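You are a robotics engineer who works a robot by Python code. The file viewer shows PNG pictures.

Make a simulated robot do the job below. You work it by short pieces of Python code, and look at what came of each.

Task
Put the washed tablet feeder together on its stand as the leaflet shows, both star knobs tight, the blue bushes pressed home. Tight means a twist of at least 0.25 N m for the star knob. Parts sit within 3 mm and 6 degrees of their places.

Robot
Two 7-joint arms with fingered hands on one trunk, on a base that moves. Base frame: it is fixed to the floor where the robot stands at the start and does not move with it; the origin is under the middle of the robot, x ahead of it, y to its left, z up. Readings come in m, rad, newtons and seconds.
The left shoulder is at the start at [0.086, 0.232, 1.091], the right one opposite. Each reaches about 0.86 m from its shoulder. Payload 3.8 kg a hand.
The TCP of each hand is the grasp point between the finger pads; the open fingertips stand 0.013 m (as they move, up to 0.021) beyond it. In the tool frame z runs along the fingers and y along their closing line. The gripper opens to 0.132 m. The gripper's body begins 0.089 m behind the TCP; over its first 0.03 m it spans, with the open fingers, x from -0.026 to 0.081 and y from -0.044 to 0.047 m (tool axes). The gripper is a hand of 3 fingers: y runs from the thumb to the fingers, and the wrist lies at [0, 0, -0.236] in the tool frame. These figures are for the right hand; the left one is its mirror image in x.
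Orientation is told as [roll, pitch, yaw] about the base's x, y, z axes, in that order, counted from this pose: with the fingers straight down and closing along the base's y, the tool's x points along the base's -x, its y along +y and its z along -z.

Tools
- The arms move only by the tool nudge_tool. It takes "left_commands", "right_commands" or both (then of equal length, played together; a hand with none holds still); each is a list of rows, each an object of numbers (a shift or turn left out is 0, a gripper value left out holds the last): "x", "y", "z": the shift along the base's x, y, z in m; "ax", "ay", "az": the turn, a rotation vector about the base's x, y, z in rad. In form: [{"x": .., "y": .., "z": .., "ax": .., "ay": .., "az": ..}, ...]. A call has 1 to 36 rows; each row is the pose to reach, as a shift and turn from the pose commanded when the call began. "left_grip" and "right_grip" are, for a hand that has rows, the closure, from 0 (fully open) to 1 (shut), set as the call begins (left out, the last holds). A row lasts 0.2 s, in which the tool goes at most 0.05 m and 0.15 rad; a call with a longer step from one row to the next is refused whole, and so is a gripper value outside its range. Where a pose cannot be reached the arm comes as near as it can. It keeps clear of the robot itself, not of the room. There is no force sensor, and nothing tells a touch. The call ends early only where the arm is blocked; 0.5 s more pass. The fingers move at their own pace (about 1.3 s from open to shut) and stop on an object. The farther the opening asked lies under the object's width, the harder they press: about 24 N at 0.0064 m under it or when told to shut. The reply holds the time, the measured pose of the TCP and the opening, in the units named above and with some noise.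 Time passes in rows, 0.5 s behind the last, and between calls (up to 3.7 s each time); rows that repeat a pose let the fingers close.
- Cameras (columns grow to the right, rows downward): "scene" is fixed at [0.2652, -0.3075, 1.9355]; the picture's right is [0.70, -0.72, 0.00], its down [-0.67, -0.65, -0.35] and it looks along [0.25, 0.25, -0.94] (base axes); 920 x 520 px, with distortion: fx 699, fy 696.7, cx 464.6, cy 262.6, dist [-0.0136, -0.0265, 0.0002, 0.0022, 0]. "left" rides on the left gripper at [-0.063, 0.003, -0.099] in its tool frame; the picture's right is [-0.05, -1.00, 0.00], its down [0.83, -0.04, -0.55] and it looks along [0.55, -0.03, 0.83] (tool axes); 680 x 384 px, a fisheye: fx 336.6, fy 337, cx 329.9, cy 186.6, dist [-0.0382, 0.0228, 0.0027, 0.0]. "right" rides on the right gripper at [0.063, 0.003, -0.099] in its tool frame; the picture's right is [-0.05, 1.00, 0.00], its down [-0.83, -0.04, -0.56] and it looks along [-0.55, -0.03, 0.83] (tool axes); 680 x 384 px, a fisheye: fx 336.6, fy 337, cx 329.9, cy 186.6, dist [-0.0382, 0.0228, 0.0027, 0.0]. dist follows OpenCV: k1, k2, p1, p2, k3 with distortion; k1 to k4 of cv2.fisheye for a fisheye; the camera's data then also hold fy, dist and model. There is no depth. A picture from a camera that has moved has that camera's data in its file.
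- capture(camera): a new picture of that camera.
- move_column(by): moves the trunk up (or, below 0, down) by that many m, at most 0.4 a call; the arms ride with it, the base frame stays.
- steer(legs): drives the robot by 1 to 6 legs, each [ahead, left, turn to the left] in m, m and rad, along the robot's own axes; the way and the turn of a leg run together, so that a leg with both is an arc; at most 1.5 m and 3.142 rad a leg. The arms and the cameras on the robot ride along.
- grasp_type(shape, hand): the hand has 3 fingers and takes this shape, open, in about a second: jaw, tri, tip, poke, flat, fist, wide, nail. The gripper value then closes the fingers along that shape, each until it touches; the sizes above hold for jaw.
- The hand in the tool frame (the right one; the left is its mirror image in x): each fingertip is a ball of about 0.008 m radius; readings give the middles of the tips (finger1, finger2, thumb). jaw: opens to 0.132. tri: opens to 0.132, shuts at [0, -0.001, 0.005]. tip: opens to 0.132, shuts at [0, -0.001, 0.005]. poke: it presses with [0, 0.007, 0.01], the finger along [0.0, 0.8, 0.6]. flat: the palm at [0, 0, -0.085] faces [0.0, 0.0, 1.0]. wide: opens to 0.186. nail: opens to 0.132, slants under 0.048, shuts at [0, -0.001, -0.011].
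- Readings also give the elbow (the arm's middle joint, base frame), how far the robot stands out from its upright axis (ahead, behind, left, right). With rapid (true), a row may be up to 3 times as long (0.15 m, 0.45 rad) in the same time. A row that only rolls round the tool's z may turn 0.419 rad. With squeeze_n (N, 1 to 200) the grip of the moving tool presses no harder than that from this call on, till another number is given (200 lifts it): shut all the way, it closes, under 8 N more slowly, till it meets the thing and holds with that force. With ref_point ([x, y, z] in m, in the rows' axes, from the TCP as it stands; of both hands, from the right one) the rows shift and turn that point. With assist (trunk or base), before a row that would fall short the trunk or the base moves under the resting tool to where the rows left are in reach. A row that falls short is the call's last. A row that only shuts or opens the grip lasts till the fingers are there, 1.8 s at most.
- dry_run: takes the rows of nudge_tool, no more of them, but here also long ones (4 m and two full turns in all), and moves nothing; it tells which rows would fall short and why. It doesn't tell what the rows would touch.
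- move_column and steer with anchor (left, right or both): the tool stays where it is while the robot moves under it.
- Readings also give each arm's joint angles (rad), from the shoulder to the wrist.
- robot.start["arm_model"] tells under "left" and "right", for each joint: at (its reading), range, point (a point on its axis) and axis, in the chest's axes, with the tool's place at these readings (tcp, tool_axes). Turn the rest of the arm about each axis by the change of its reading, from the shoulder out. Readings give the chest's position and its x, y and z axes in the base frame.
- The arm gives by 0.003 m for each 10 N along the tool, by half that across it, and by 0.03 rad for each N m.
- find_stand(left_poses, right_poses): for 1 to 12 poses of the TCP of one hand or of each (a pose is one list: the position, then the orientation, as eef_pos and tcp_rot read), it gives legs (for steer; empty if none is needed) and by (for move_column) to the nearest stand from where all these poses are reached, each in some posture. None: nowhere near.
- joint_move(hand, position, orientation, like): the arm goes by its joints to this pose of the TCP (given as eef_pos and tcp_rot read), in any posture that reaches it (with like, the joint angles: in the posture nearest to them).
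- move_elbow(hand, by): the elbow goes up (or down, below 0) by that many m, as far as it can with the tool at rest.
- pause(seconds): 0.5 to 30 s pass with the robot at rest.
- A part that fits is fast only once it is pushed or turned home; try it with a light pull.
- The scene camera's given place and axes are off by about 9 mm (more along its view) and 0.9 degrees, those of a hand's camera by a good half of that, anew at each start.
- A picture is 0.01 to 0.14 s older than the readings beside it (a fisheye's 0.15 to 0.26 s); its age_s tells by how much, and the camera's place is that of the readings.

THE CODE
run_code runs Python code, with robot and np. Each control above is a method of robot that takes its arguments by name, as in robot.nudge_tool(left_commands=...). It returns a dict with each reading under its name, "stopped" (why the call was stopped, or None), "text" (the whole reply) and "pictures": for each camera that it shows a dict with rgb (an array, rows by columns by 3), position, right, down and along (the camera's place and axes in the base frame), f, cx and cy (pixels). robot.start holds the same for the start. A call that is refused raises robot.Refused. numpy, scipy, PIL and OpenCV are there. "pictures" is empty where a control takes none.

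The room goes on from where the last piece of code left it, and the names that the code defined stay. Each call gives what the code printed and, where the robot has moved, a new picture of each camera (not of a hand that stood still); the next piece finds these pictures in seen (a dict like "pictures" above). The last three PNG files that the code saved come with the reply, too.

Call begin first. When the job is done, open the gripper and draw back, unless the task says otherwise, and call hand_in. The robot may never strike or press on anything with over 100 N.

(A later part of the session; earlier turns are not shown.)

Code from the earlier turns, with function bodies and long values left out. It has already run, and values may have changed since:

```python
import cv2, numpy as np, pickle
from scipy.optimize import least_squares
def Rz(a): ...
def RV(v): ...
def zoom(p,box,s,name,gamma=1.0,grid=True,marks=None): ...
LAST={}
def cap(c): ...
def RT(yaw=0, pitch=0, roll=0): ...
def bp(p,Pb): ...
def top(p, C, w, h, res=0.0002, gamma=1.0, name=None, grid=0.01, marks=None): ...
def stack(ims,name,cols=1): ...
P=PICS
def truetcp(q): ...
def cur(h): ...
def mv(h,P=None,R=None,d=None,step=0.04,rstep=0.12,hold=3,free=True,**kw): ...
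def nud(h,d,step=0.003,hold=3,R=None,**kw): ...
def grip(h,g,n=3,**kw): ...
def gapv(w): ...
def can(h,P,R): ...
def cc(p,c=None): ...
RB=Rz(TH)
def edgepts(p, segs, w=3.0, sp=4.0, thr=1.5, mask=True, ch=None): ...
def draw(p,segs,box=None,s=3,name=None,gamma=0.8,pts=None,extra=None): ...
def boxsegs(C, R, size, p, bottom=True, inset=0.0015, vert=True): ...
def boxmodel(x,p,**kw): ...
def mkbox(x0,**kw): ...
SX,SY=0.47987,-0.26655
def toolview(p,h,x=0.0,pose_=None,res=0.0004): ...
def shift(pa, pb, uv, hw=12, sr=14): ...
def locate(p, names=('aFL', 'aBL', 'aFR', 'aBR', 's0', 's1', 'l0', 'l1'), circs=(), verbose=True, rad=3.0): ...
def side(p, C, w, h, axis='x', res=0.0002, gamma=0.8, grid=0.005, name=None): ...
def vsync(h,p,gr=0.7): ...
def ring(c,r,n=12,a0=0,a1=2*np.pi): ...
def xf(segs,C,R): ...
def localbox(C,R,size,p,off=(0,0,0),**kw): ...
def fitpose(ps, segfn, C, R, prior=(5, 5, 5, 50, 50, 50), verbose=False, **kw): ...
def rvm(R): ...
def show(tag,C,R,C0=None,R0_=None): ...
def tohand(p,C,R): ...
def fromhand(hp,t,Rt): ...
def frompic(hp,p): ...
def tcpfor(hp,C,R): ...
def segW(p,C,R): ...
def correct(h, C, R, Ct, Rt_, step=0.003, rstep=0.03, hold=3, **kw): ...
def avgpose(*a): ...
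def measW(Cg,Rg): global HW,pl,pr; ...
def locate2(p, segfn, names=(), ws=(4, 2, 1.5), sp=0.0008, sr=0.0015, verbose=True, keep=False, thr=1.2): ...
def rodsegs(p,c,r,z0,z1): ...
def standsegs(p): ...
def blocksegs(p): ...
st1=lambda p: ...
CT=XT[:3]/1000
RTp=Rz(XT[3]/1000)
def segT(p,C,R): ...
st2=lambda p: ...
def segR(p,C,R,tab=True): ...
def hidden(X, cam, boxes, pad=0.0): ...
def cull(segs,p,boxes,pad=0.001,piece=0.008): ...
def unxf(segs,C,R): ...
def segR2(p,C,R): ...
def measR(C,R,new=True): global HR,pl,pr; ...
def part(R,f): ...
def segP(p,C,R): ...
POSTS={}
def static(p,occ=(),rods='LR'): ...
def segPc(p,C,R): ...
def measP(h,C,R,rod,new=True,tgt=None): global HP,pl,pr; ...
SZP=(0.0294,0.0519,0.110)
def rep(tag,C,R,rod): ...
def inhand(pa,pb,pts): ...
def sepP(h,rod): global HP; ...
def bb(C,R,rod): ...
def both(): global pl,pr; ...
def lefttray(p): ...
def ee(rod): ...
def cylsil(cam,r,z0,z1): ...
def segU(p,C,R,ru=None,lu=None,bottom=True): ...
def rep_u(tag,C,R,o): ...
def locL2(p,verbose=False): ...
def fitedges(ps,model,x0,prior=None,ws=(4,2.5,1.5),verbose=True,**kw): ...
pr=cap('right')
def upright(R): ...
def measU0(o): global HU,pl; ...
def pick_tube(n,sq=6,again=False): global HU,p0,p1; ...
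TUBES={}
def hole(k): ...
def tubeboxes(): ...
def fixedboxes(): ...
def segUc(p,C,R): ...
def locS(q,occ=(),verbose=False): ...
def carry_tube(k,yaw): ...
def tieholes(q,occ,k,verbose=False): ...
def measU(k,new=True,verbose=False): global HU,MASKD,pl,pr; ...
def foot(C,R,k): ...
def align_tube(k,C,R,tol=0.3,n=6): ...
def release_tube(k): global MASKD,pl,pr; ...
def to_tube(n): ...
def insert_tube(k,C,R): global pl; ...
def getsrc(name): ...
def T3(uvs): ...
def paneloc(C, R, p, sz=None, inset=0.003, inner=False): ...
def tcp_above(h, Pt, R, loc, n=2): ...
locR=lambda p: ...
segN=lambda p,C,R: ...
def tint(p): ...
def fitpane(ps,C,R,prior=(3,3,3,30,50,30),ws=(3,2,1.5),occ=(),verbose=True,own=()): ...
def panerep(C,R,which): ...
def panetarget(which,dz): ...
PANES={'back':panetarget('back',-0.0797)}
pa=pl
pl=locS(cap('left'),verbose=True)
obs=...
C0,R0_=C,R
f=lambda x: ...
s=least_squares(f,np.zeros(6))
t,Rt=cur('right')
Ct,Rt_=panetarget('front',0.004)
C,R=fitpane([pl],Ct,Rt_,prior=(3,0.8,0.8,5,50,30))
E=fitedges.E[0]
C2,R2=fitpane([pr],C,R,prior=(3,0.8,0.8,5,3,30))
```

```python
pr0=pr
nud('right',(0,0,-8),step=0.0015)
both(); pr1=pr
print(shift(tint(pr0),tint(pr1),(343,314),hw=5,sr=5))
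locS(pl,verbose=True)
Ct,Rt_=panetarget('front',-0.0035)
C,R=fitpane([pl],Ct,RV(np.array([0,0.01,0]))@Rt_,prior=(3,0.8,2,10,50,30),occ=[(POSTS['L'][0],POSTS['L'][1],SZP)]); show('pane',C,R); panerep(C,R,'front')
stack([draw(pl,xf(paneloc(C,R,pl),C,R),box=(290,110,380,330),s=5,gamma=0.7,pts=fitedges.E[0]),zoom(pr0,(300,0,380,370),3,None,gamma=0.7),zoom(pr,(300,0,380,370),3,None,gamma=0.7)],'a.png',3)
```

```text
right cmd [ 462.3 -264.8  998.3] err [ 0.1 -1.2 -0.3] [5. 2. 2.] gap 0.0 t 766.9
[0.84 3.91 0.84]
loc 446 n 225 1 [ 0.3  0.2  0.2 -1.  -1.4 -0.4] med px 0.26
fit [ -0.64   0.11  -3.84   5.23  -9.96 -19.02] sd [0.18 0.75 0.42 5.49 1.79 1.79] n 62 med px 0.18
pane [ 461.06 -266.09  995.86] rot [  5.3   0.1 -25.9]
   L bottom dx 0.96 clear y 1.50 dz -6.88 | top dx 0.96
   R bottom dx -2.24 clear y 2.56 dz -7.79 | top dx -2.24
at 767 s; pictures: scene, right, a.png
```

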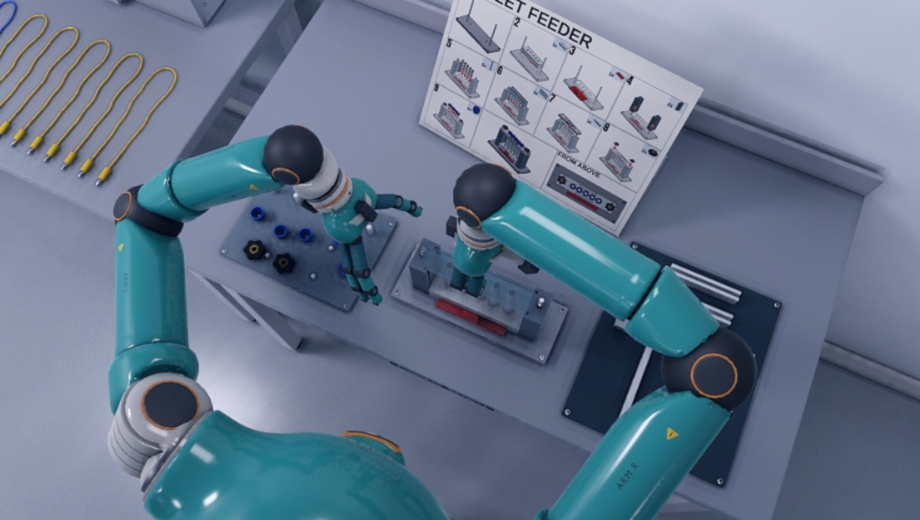

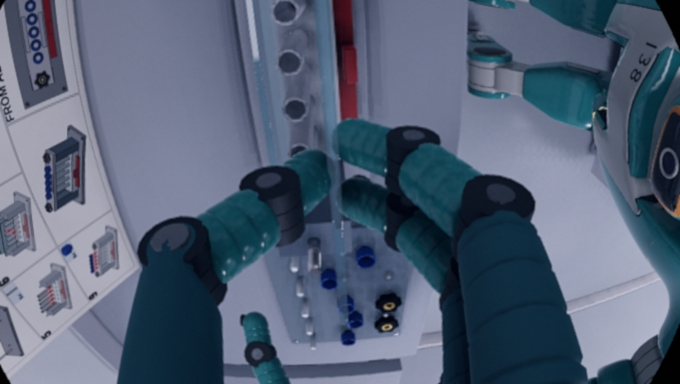

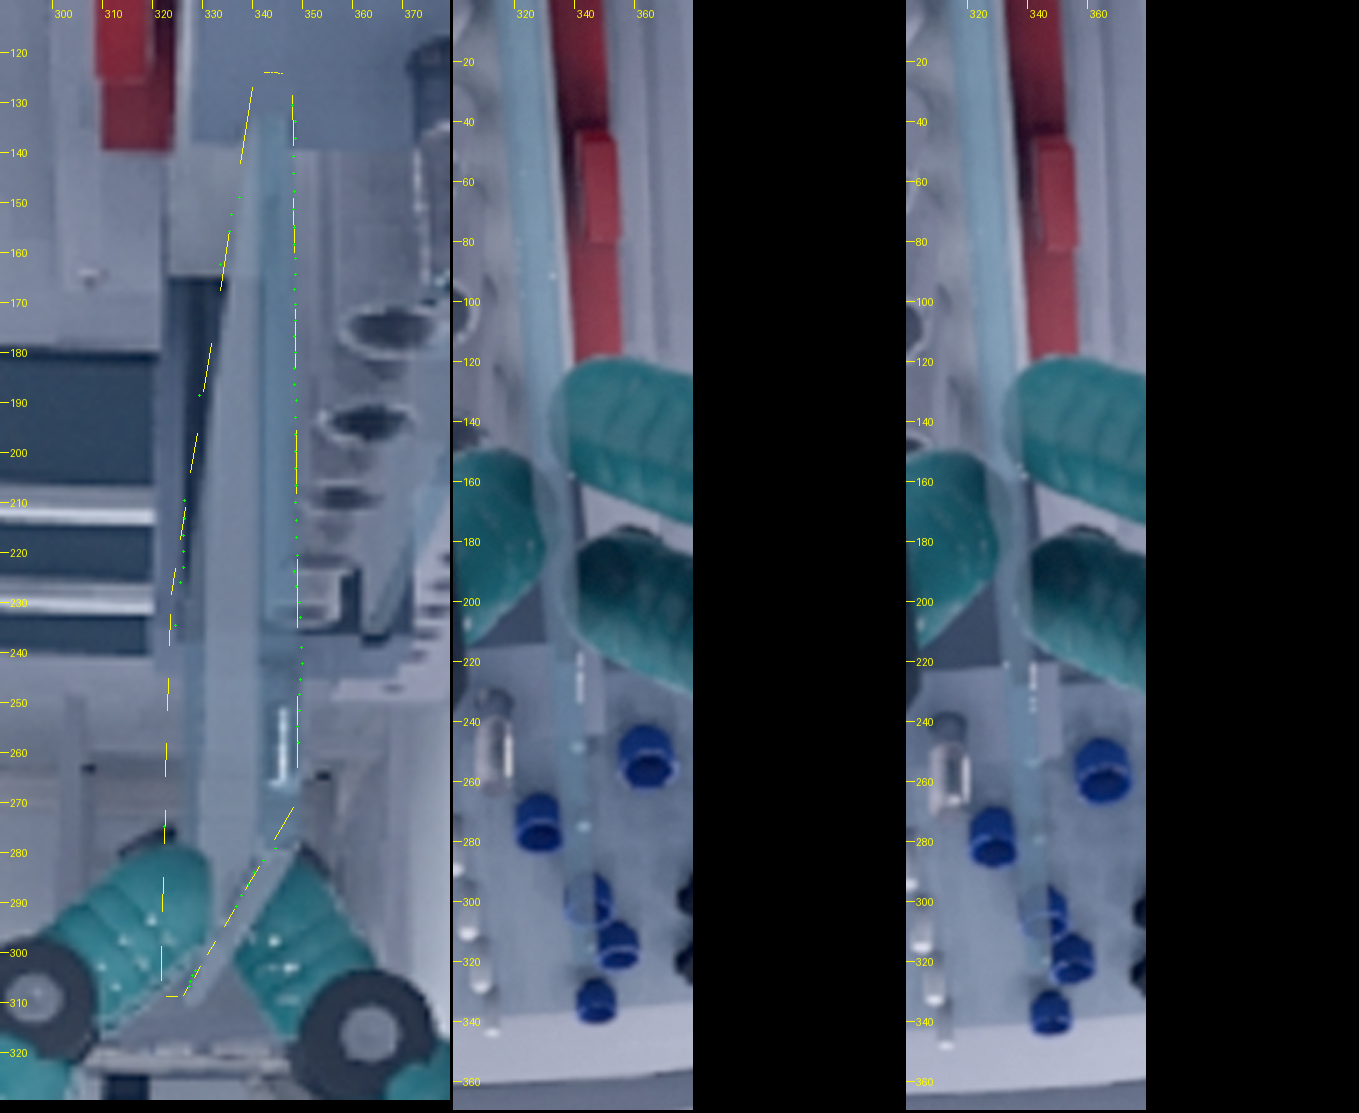

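```python
stack([zoom(q,(325,120,365,160),12,None,gamma=0.7) for q in(P[444],pl)]+[zoom(tint(q),(325,120,365,160),12,None) for q in(P[444],pl)],'a.png',2)
stack([zoom(q,(325,295,365,335),12,None,gamma=0.7) for q in(pr0,pr)]+[zoom(q,(315,270,365,330),8,None,gamma=0.7) for q in(P[444],pl)],'b.png',2)
```

```text
at 767 s; pictures: a.png, b.png
```

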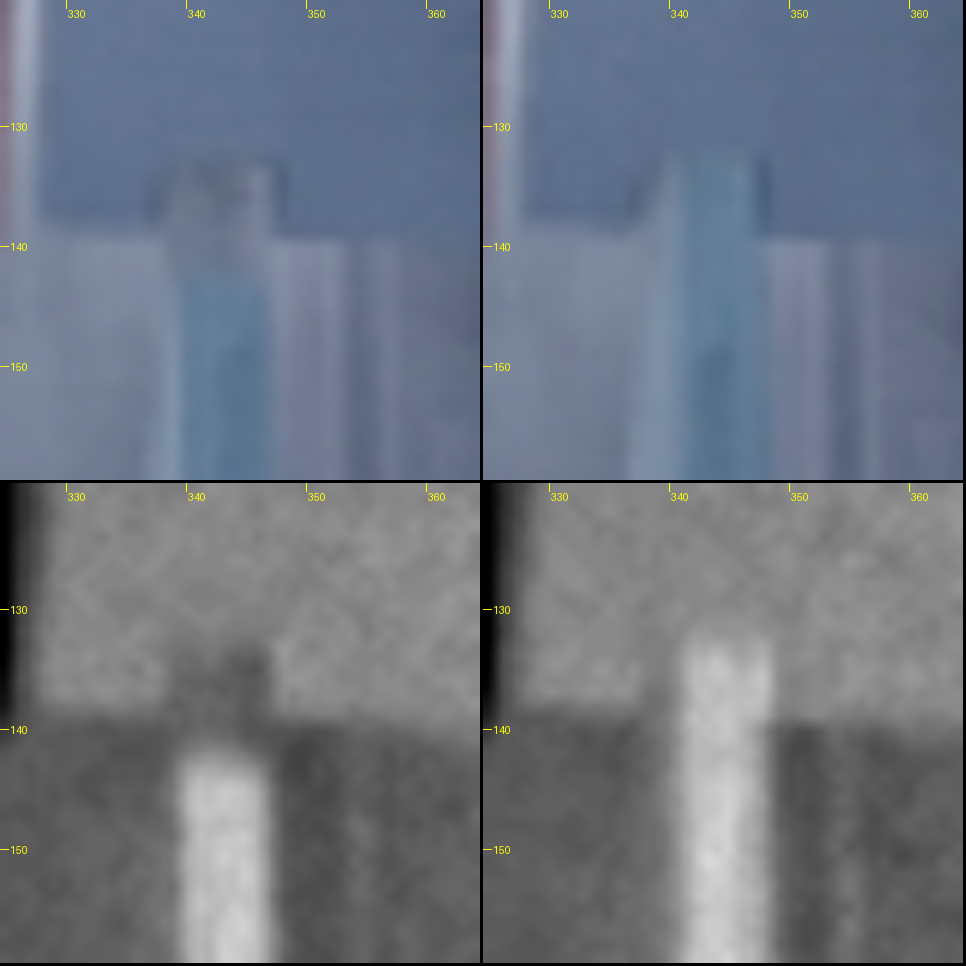

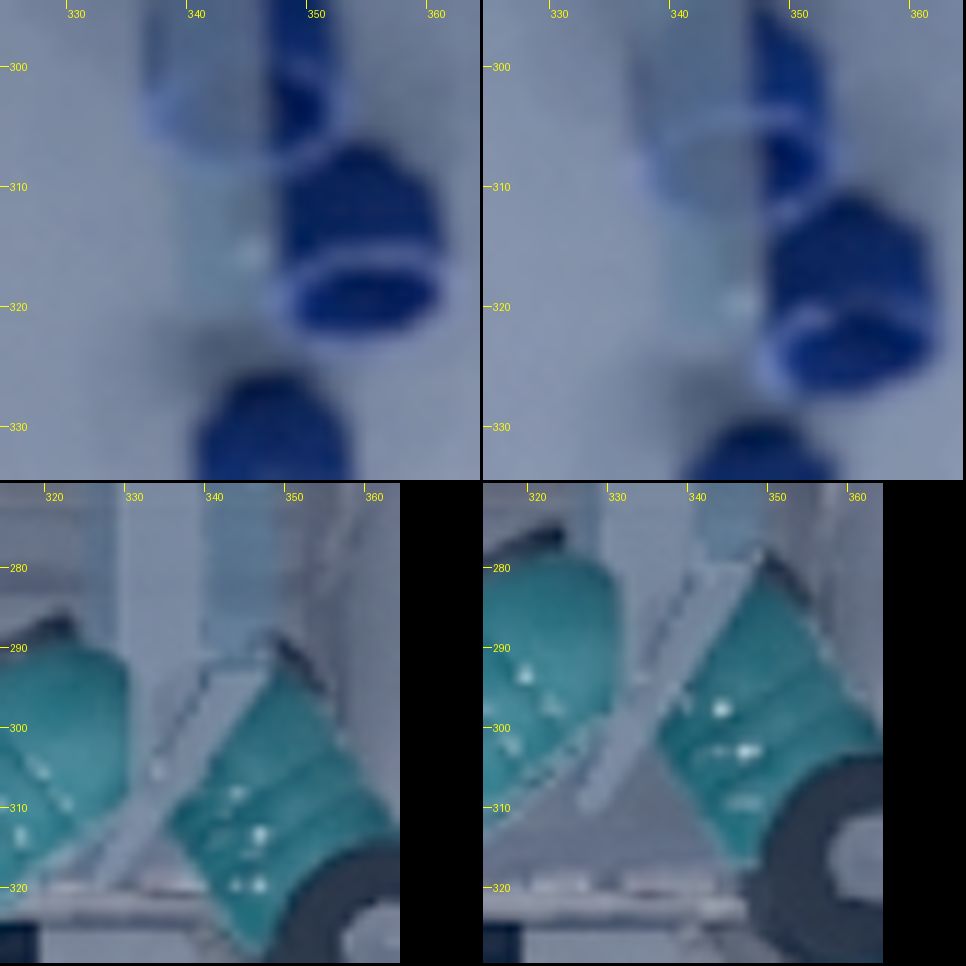

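```python
t,Rt=cur('right')
nud('right',(0,0,1.5),hold=1)
nud('right',(-0.9,0,0),R=Rz(0.004)@Rt)
both()
stack([zoom(pl,(325,120,365,160),12,None,gamma=0.7),zoom(tint(pl),(325,120,365,160),12,None),zoom(pl,(315,270,365,330),8,None,gamma=0.7),zoom(pr,(325,295,365,335),12,None,gamma=0.7)],'a.png',2)
```

```text
right cmd [ 462.3 -264.8  999.8] err [ 0.4 -0.6 -0.7] [5. 2. 2.] gap 0.0 t 767.8
right cmd [ 461.4 -264.8  999.8] err [-0.4 -0.8 -1.5] [ 5.  2. -2.] gap 0.0 t 768.6
at 769 s; pictures: scene, a.png
```

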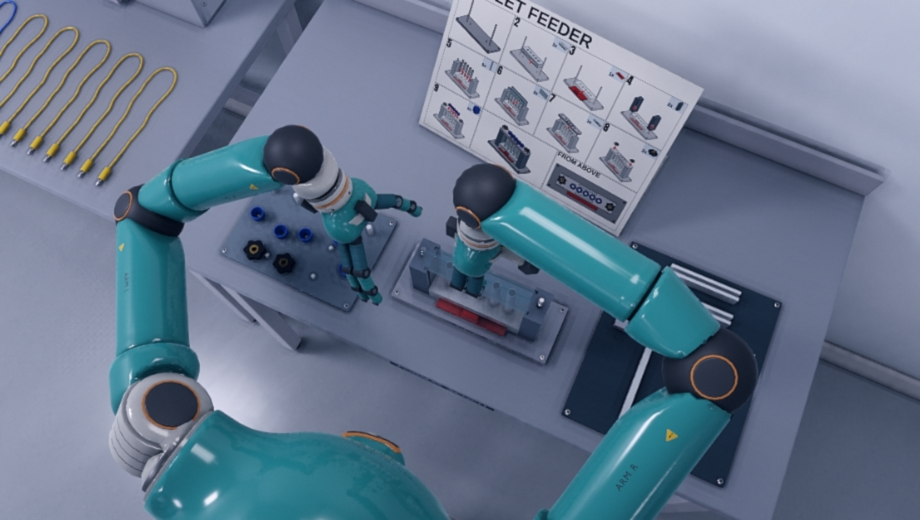

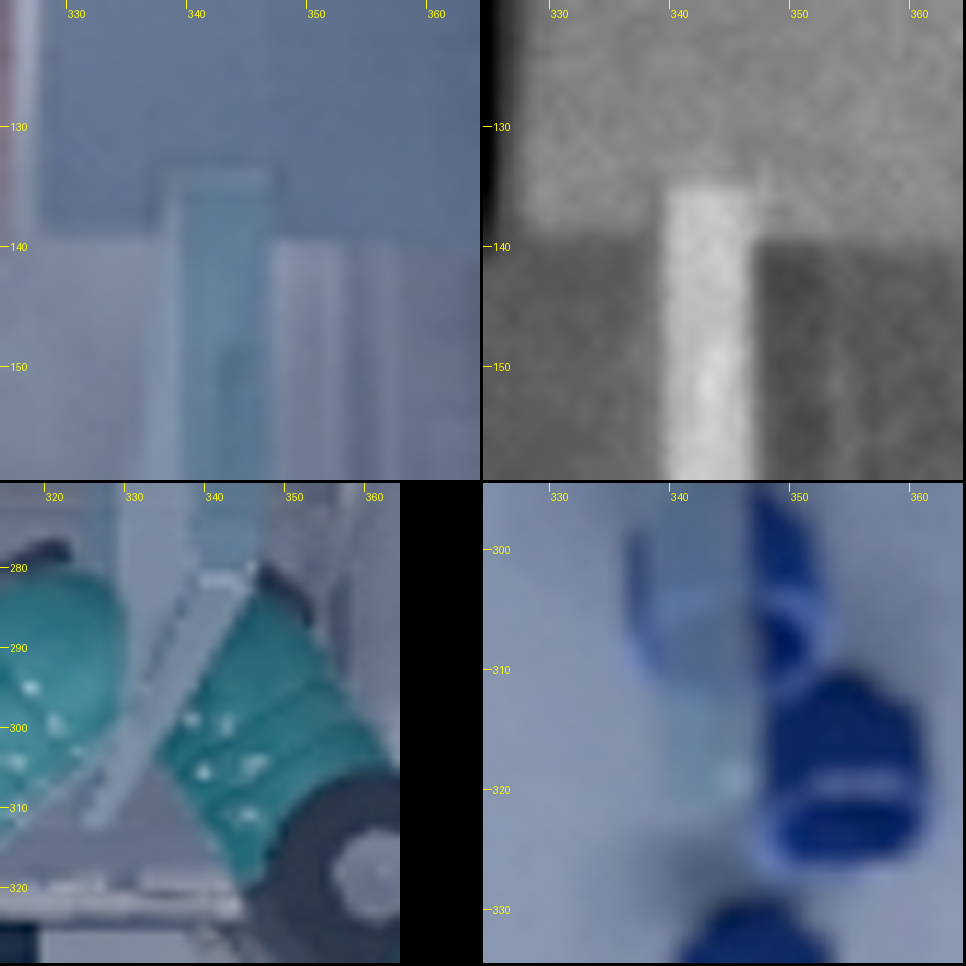

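```python
nud('right',(-0.4,0,-6),step=0.0015)
both()
stack([zoom(pl,(325,120,365,160),12,None,gamma=0.7),zoom(tint(pl),(325,120,365,160),12,None),zoom(pl,(315,260,365,320),8,None,gamma=0.7),zoom(pr,(325,295,365,335),12,None,gamma=0.7)],'a.png',2)
```

```text
right cmd [ 461.  -264.8  993.8] err [-0.5  0.4  0.1] [ 5.  2. -2.] gap 0.0 t 770.3
at 770 s; pictures: scene, right, a.png
```

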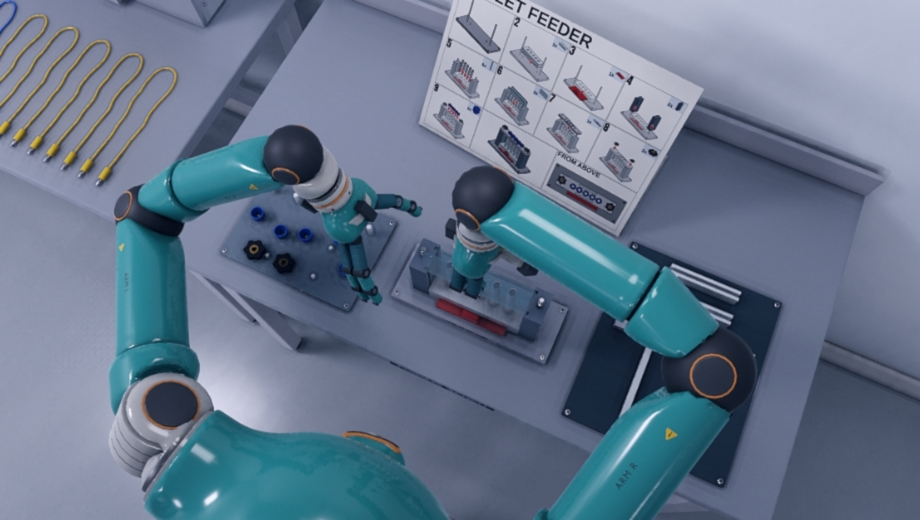

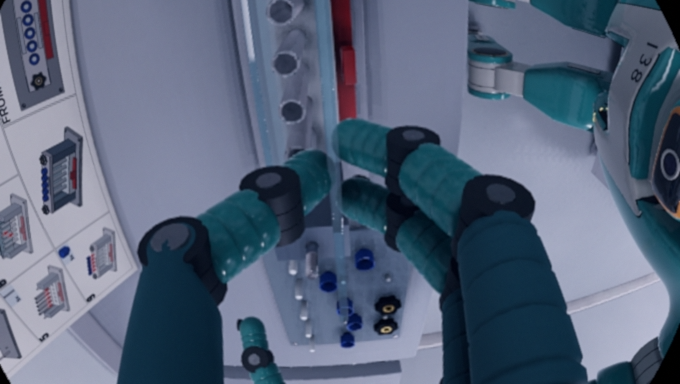

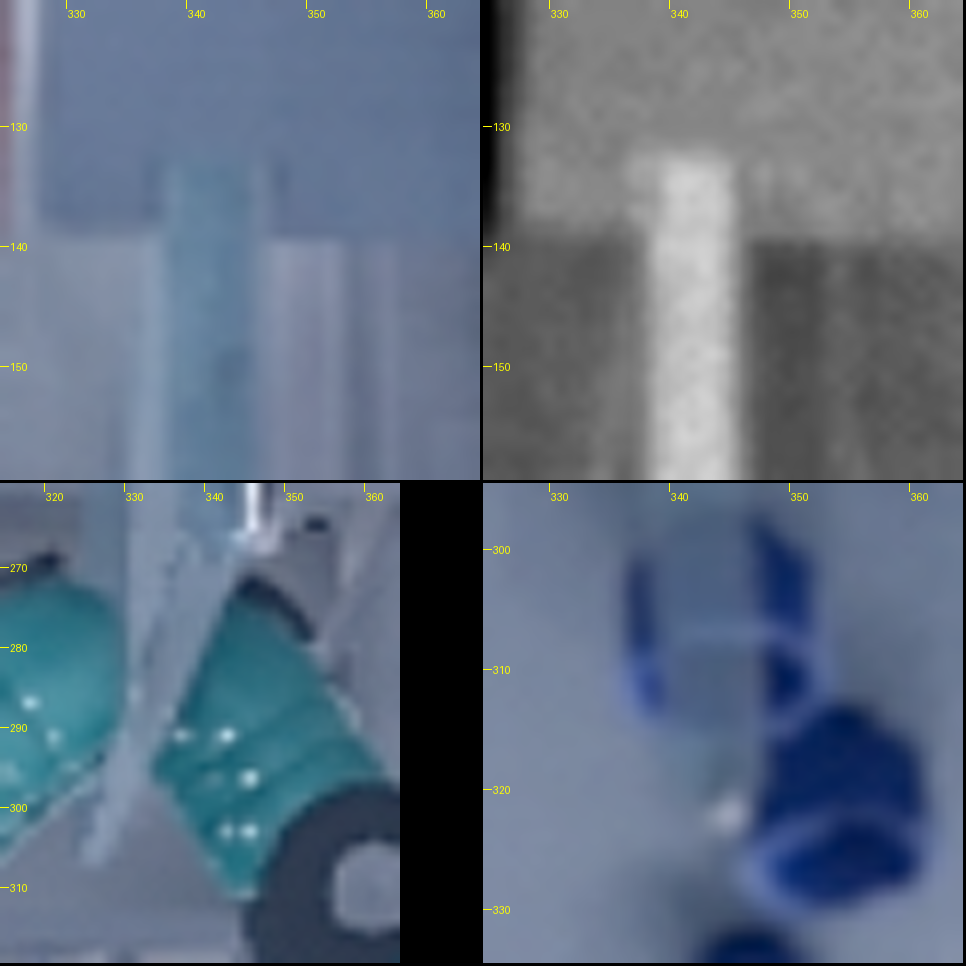

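```python
nud('right',(0.1,0,-20),step=0.004)
pr1=cap('right')
nud('right',(0,0,-22),step=0.004)
both(); locS(pr,verbose=True); locS(pl); t,Rt=truetcp(cc(pr)); print('TCP',(t*1000).round(1))
tips=np.array([t+RB.T@Rt@np.array(a) for a in LAST['right_fingertips']]); print((tips*1000).round(1))
stack([zoom(pl,(280,110,400,300),5,None,gamma=0.7,marks=bp(pl,tips)),zoom(tint(pr1),(300,0,380,370),3,None),zoom(tint(pr),(300,0,380,370),3,None)],'a.png',3)
```

```text
right cmd [ 461.1 -264.8  973.8] err [ 1.2 -0.9 -0.4] [ 5.  2. -2.] gap 0.0 t 772.2
right cmd [ 461.1 -264.8  951.8] err [-0.6  0.4  0. ] [ 5.  2. -2.] gap 0.0 t 774.1
loc 454 n 117 1 [ 0.1  0.4 -0.4 -0.5 -0.5 -0.1] med px 0.14
TCP [ 459.8 -266.2  951.7]
[[ 453.4 -277.9  946.1]
 [ 452.8 -253.9  946.7]
 [ 469.  -265.8  947.1]]
at 774 s; pictures: scene, right, a.png
```

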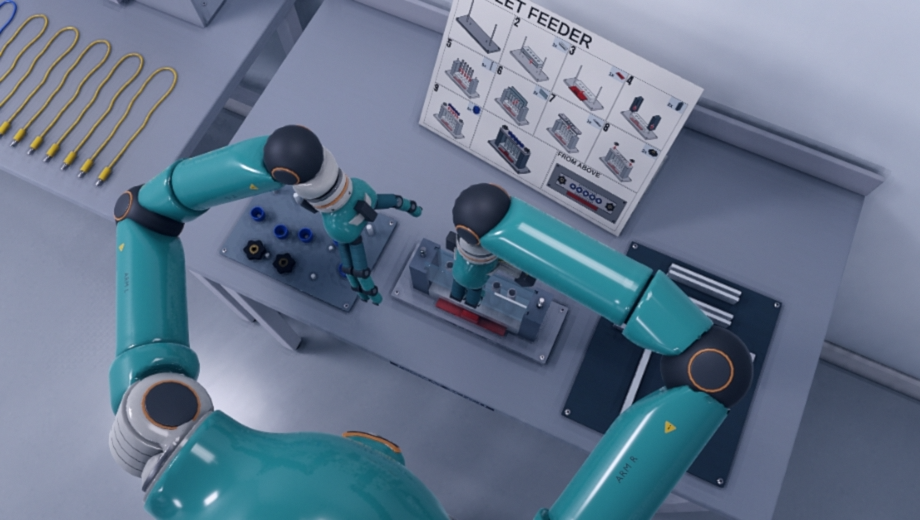

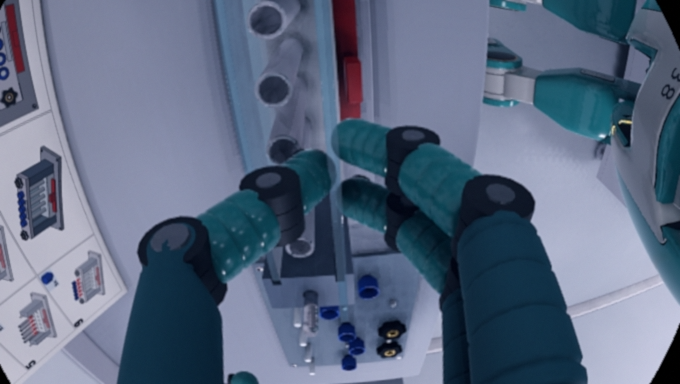

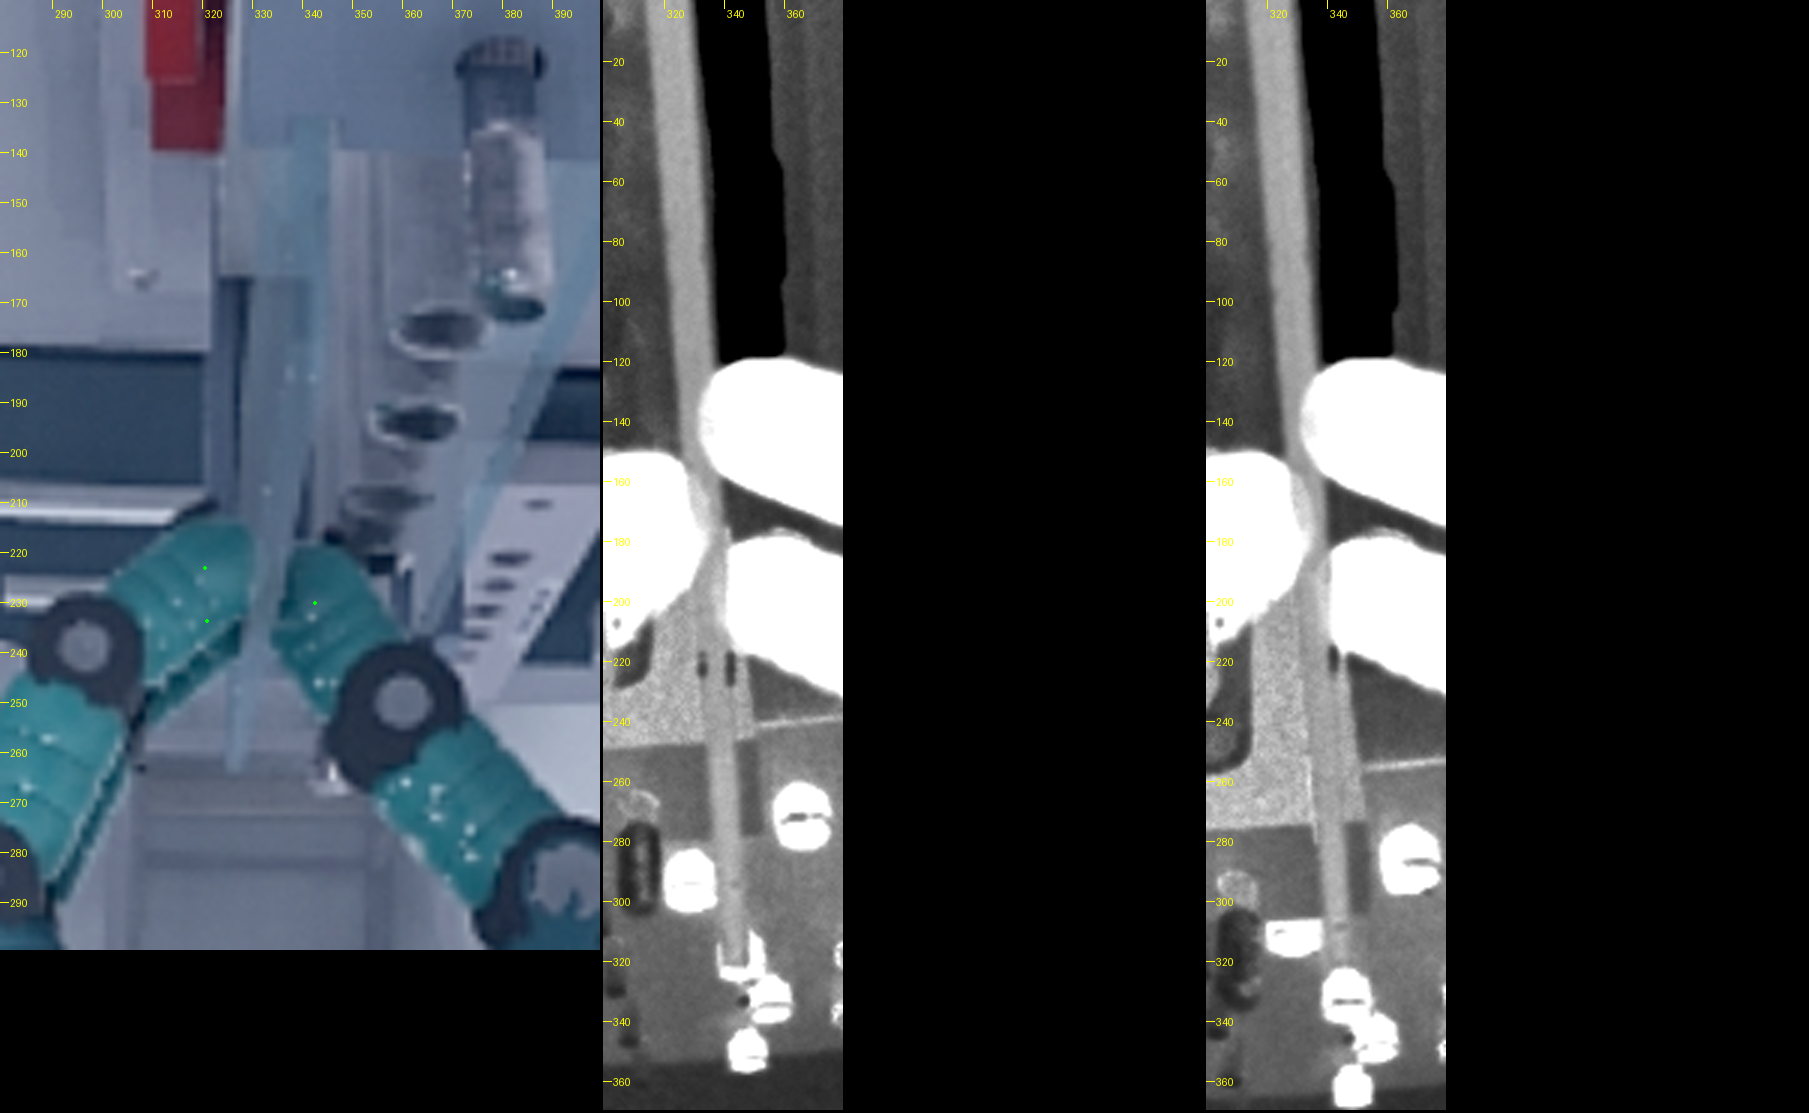

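```python
nud('right',(0.7,0,-4.5),step=0.002)
grip('right',gapv(0.007),n=4)
nud('right',(0,0,30),step=0.008,hold=0)
mv('right',(None,None,1.03),grip=0.0)
both(); locS(pl,verbose=True); locS(pr,verbose=True)
PANES['front']=panetarget('front',-0.0797)
sg=lambda q:sum([xf(paneloc(*PANES[k],q,inner=True),*PANES[k]) for k in PANES],[])
stack([draw(pl,sg(pl),box=(290,100,430,290),s=5,gamma=0.7),draw(pr,sg(pr),box=(250,0,400,260),s=4,gamma=0.7)],'a.png',2)
```

```text
right cmd [ 461.8 -264.8  947.3] err [-0.5 -0.9 -0.7] [ 5.  2. -2.] gap 0.0 t 775.4
right cmd [ 461.8 -264.8  947.3] err [-0.5 -0.8 -0.4] [ 5.  2. -2.] gap 0.0072 t 777.1
right cmd [ 461.8 -264.8  977.3] err [-1.1 -2.5 -1.1] [ 5.  2. -2.] gap 0.0067 t 778.4
right cmd [ 461.4 -264.9 1029.4] err [-2.  -0.6 -3.1] [ 5.  2. -2.] gap 0.1315 t 779.8
loc 455 n 222 1 [ 0.2  0.2  0.  -1.1 -1.4  0.1] med px 0.26
loc 456 n 165 3 [ 0.3  0.7 -0.9 -0.8 -0.1 -0.3] med px 0.15
at 780 s; pictures: scene, right, a.png
```

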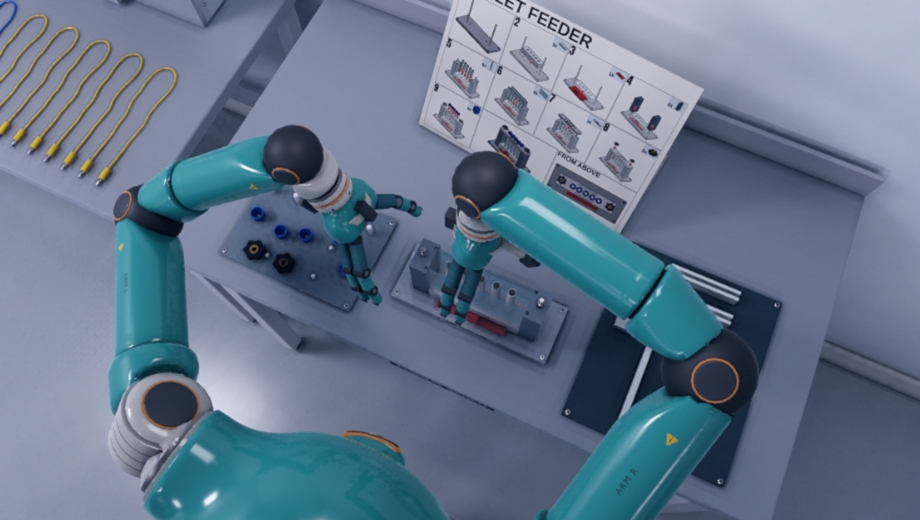

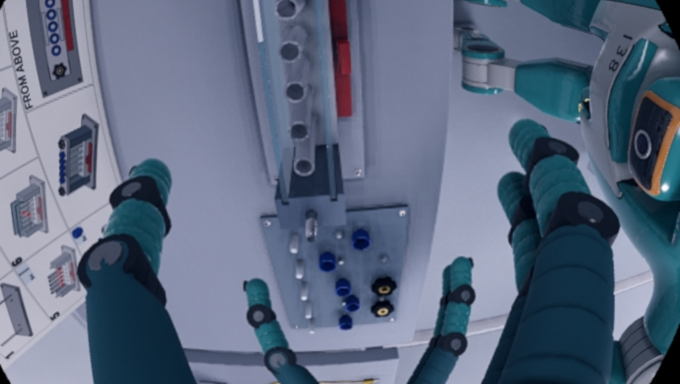

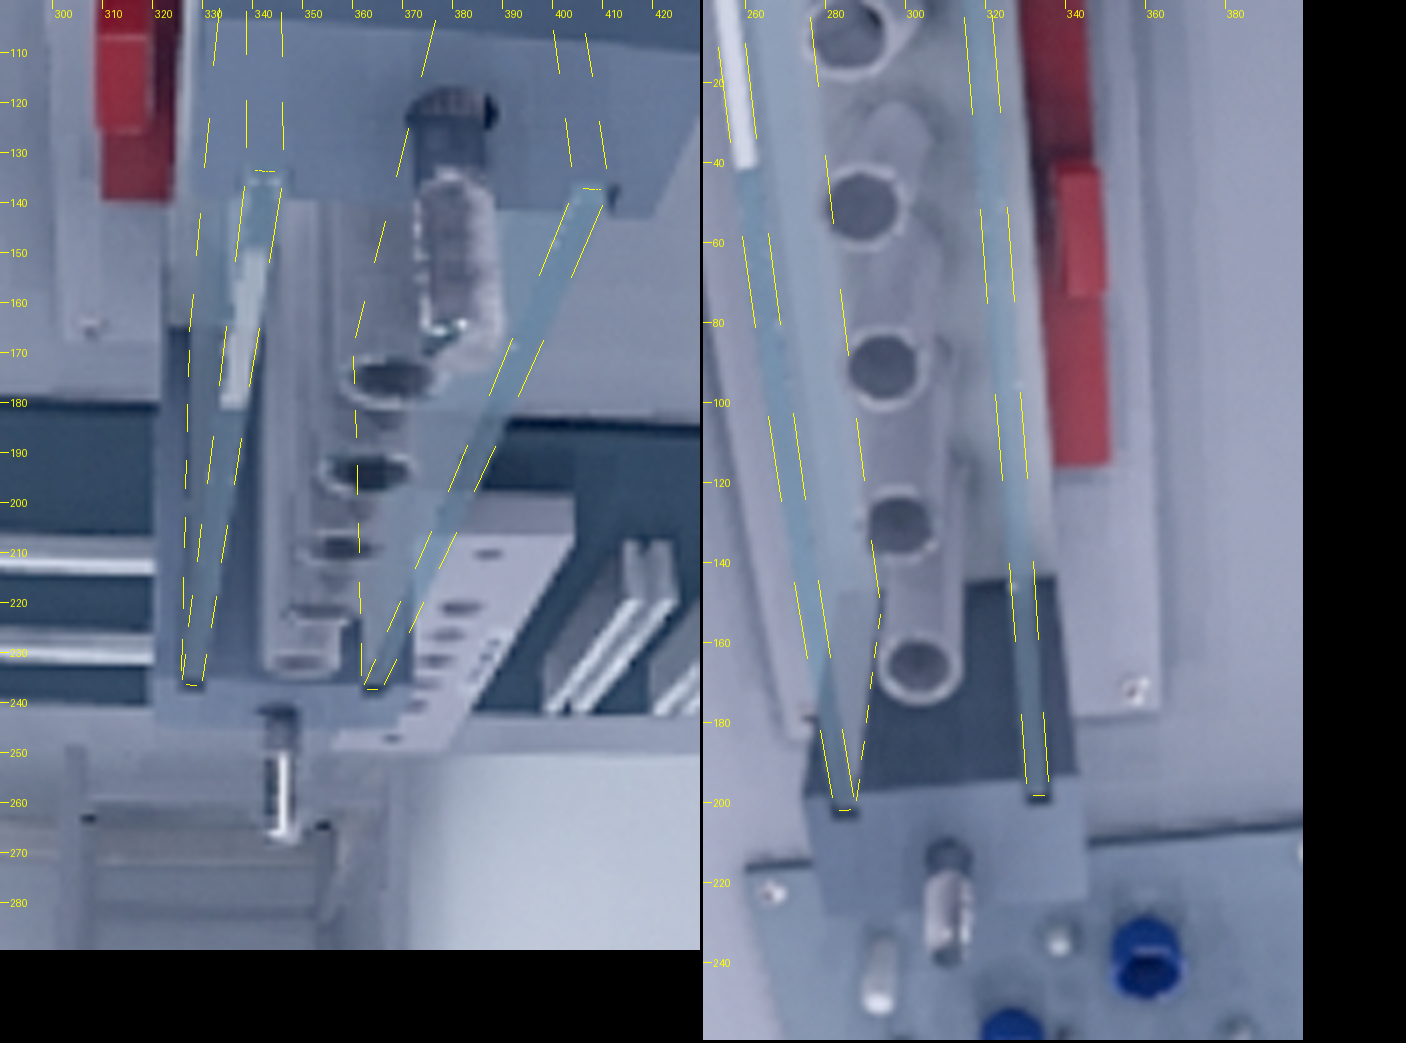

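```python
print(getsrc('segT')); print(getsrc('ring')); print(getsrc('tubeboxes')); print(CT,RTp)
def meas_tubes(ps):
    out={}
    for k in range(5):
        C0=TUBES[k].copy()
        def m(x,p):
            c=C0+x[:3]/1000
            return [(a+c,b+c) for a,b in ring((0,0,0),0.00595+x[3]/1000,12)]
        # dark bore inside the bright rim
        def m2(x,p):
            c=C0+x[:3]/1000
            return [(a+c,b+c,((a+b)/np.linalg.norm(a+b),1)) for a,b in [(np.array(s[0]),np.array(s[1])) for s in ring((0,0,0),0.0052+x[3]/1000,12)]]
        x=fitedges(ps,m2,np.zeros(4),prior=[2,2,0.05,0.5],ws=(2.5,1.5),verbose=False,sp=2.0)
        out[k]=C0+x[:3]/1000; print(k,((out[k]-[SX,SY+(k-2)*0.026,0.9303])*1000).round(2),'r',round(5.2+x[3],2),sum(len(e) for e in fitedges.E))
    return out
mv('right',(0.48,-0.29,1.0),RT(np.pi/2))
pq=[locS(cap('right'),verbose=True)]
mv('right',(0.48,-0.265,0.985),RT(np.pi/2))
pq.append(locS(cap('right'),verbose=True))
for q in pq: meas_tubes([q])
stack([top(q,np.array([SX,SY,0.9303]),0.14,0.03,res=0.00012,gamma=0.7,grid=0.005,marks=[(SX,SY+(k-2)*0.026) for k in range(5)]) for q in pq],'a.png')
```

```text
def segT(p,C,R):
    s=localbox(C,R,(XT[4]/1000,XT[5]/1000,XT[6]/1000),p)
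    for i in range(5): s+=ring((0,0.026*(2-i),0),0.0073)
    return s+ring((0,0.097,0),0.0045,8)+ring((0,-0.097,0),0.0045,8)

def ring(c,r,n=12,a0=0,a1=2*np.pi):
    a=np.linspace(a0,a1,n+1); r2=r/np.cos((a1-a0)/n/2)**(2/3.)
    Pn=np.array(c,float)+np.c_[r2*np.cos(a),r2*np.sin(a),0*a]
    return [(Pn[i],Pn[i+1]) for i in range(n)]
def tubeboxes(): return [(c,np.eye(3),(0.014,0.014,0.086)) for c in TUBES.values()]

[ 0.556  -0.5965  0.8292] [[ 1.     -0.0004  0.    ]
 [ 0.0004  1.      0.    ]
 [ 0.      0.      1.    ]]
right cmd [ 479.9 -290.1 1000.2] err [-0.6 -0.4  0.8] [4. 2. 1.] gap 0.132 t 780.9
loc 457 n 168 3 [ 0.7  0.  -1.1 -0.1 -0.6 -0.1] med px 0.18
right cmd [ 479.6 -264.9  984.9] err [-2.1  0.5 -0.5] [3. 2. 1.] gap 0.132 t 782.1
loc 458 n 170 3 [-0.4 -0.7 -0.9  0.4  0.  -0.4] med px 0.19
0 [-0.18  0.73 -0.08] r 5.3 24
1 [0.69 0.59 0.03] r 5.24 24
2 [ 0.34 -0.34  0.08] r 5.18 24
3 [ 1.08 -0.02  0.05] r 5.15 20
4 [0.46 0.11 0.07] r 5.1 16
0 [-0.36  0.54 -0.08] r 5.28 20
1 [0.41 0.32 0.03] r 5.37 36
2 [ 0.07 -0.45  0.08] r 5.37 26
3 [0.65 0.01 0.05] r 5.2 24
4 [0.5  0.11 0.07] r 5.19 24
at 782 s; pictures: scene, right, a.png
```

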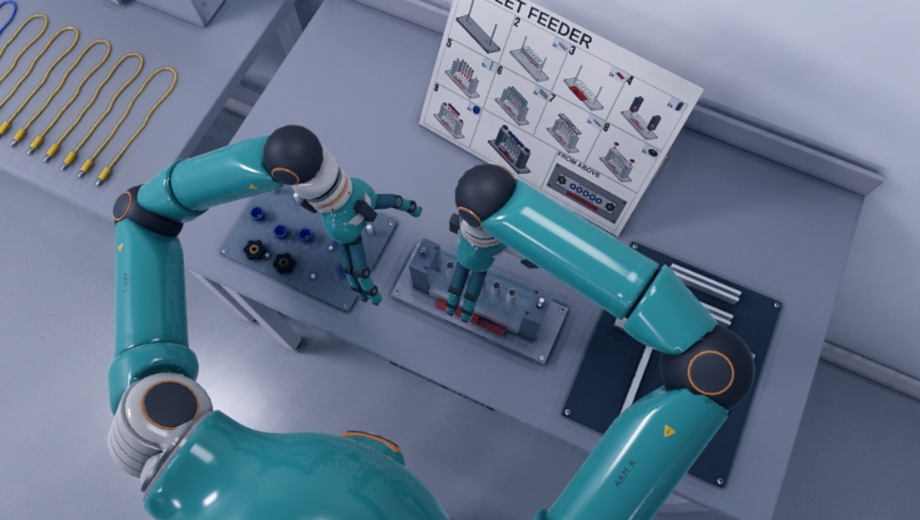

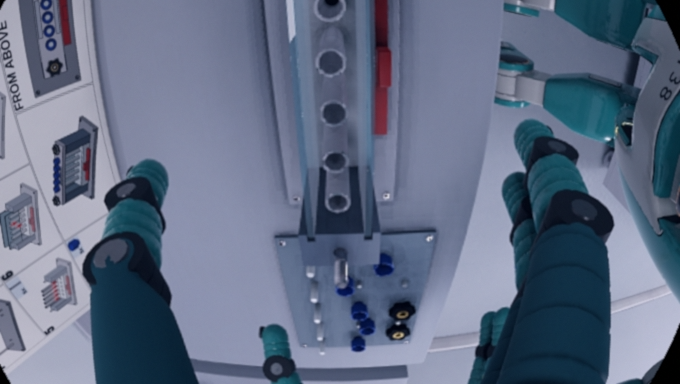

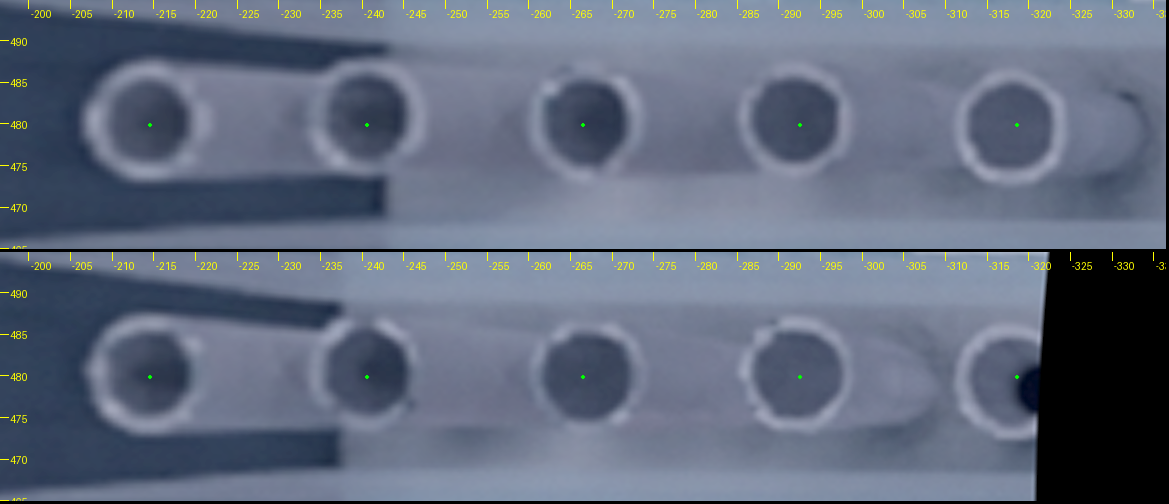

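```python
mv('right',(None,None,1.02),hold=0)
mv('right',(0.556,-0.5965,0.97),RT(np.pi/2),grip=gapv(0.060))
p=tcp_above('right',CT+[0.0002,0,0.04],RT(np.pi/2),locR,n=2)
stack([side(p,np.array([0.611,-0.5965,0.82]),0.16,0.05,'x',res=0.0002)],'b.png')
mv('right',CT+[0.0002,0,0.012],RT(np.pi/2),step=0.01,free=False)
p0=locR(cap('right')); t,Rt=truetcp(cc(p0)); print((t*1000).round(1),rvm(RB.T@Rt@RT(np.pi/2).T@RB),CT*1000, LAST['right_fingertips'])
for u in [[(280,163.5),(264.5,106),(248.5,38)],[(397.5,158.5),(411.5,100.5),(418.5,31)]]: T3(u+[None])
```

```text
right cmd [ 479.4 -265.  1020.2] err [-1.1 -0.5  1.1] [3. 2. 1.] gap 0.132 t 782.8
right cmd [ 555.8 -596.6  969.9] err [-1.  -0.4 -0.6] [-2. -3. -1.] gap 0.0594 t 785.2
loc 459 n 207 2 [ 0.2 -0.1 -1.3  0.1 -1.   0.2] med px 0.24
  vision TCP [ 556.2 -596.5  868.9] cmd off [-0.3 -0.2 -0.2] [-2.2  0.6  0.7]
right cmd [ 556.2 -596.5  841.2] err [2.6 1.  0.3] [-2. -3. -1.] gap 0.0594 t 787.8
loc 460 n 196 1 [-0.1 -0.1 -1.6 -0.2  0.2  0. ] med px 0.24
[ 558.3 -597.3  841.6] [-2.1 -3.   0.4] [ 556.0332 -596.5332  829.219 ] [[0.0123, 0.0384, 0.005], [-0.0116, 0.0372, 0.0054], [0.0, -0.039, 0.0038]]
[ 610.6 -656.7  829.4] [0.3 0.5 0.2]
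[ 611.3 -536.1  826.5] [0.4 0.3 0.3]
at 788 s; pictures: scene, right, b.png
```

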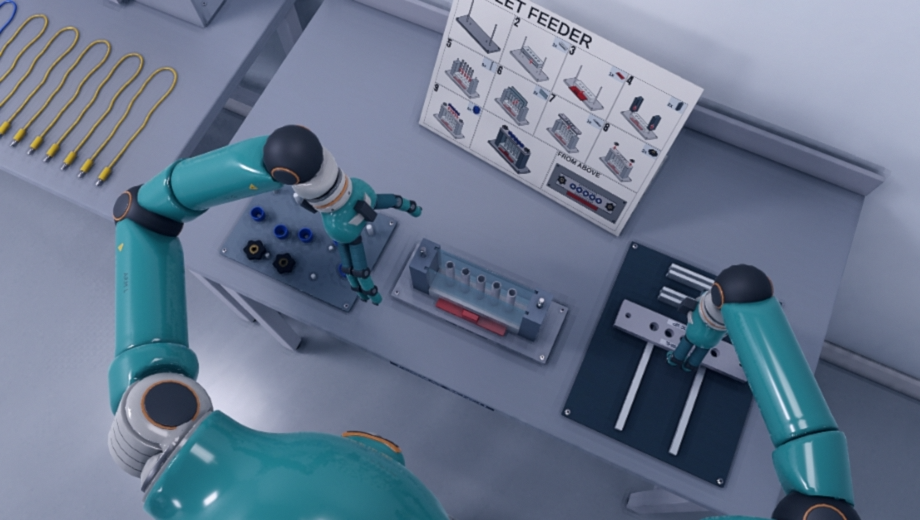

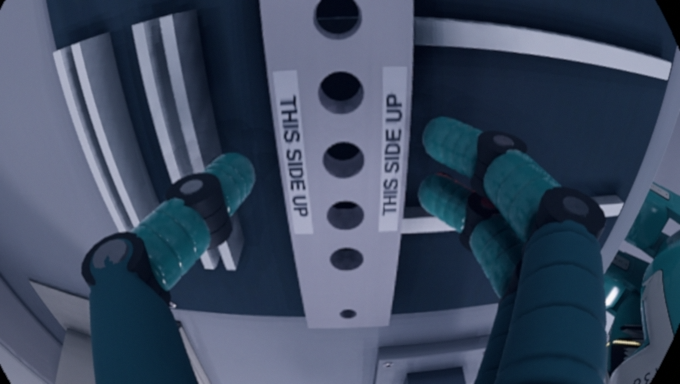

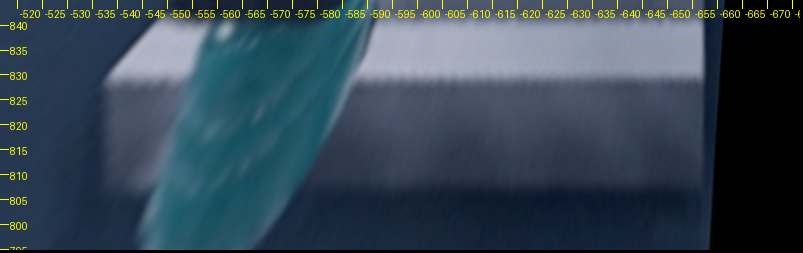

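```python
vsync('right',p0)
mv('right',CT+[0.0002,0,0.008],RT(np.pi/2),step=0.003,free=False,grip=gapv(0.054))
p0=locR(cap('right')); vsync('right',p0)
mv('right',CT+[0.0002,0,-0.0022],RT(np.pi/2),step=0.003,free=False)
p0=locR(cap('right')); t,Rt=truetcp(cc(p0)); print((t*1000).round(1),rvm(RB.T@Rt@RT(np.pi/2).T@RB),CT*1000, LAST['right_fingertips'])
```

```text
vision TCP [ 558.3 -597.3  841.6] cmd off [ 2.1 -0.7  0.4] [-2.1 -3.   0.4]
right cmd [ 556.2 -596.5  837.2] err [ 0.8  2.3 -1. ] [-2. -3. -1.] gap 0.0544 t 789.1
loc 461 n 204 1 [ 0.3  0.5 -1.8 -1.5  0.6  0.8] med px 0.24
  vision TCP [ 555.9 -596.8  837.9] cmd off [-0.3 -0.3  0.7] [-2.  -3.3  0.8]
right cmd [ 556.2 -596.5  827. ] err [-0.5 -0.2  0.2] [ 6. -1.  1.] gap 0.0544 t 790.6
loc 462 n 201 0 [ 0.4  0.1 -1.8 -1.8  1.   0.6] med px 0.22
[ 555.2 -598.   826.9] [5.1 2.1 1.1] [ 556.0332 -596.5332  829.219 ] [[0.0123, 0.0351, 0.0049], [-0.012, 0.0343, 0.0067], [-0.0009, -0.0359, 0.0041]]
at 791 s; pictures: scene, right
```

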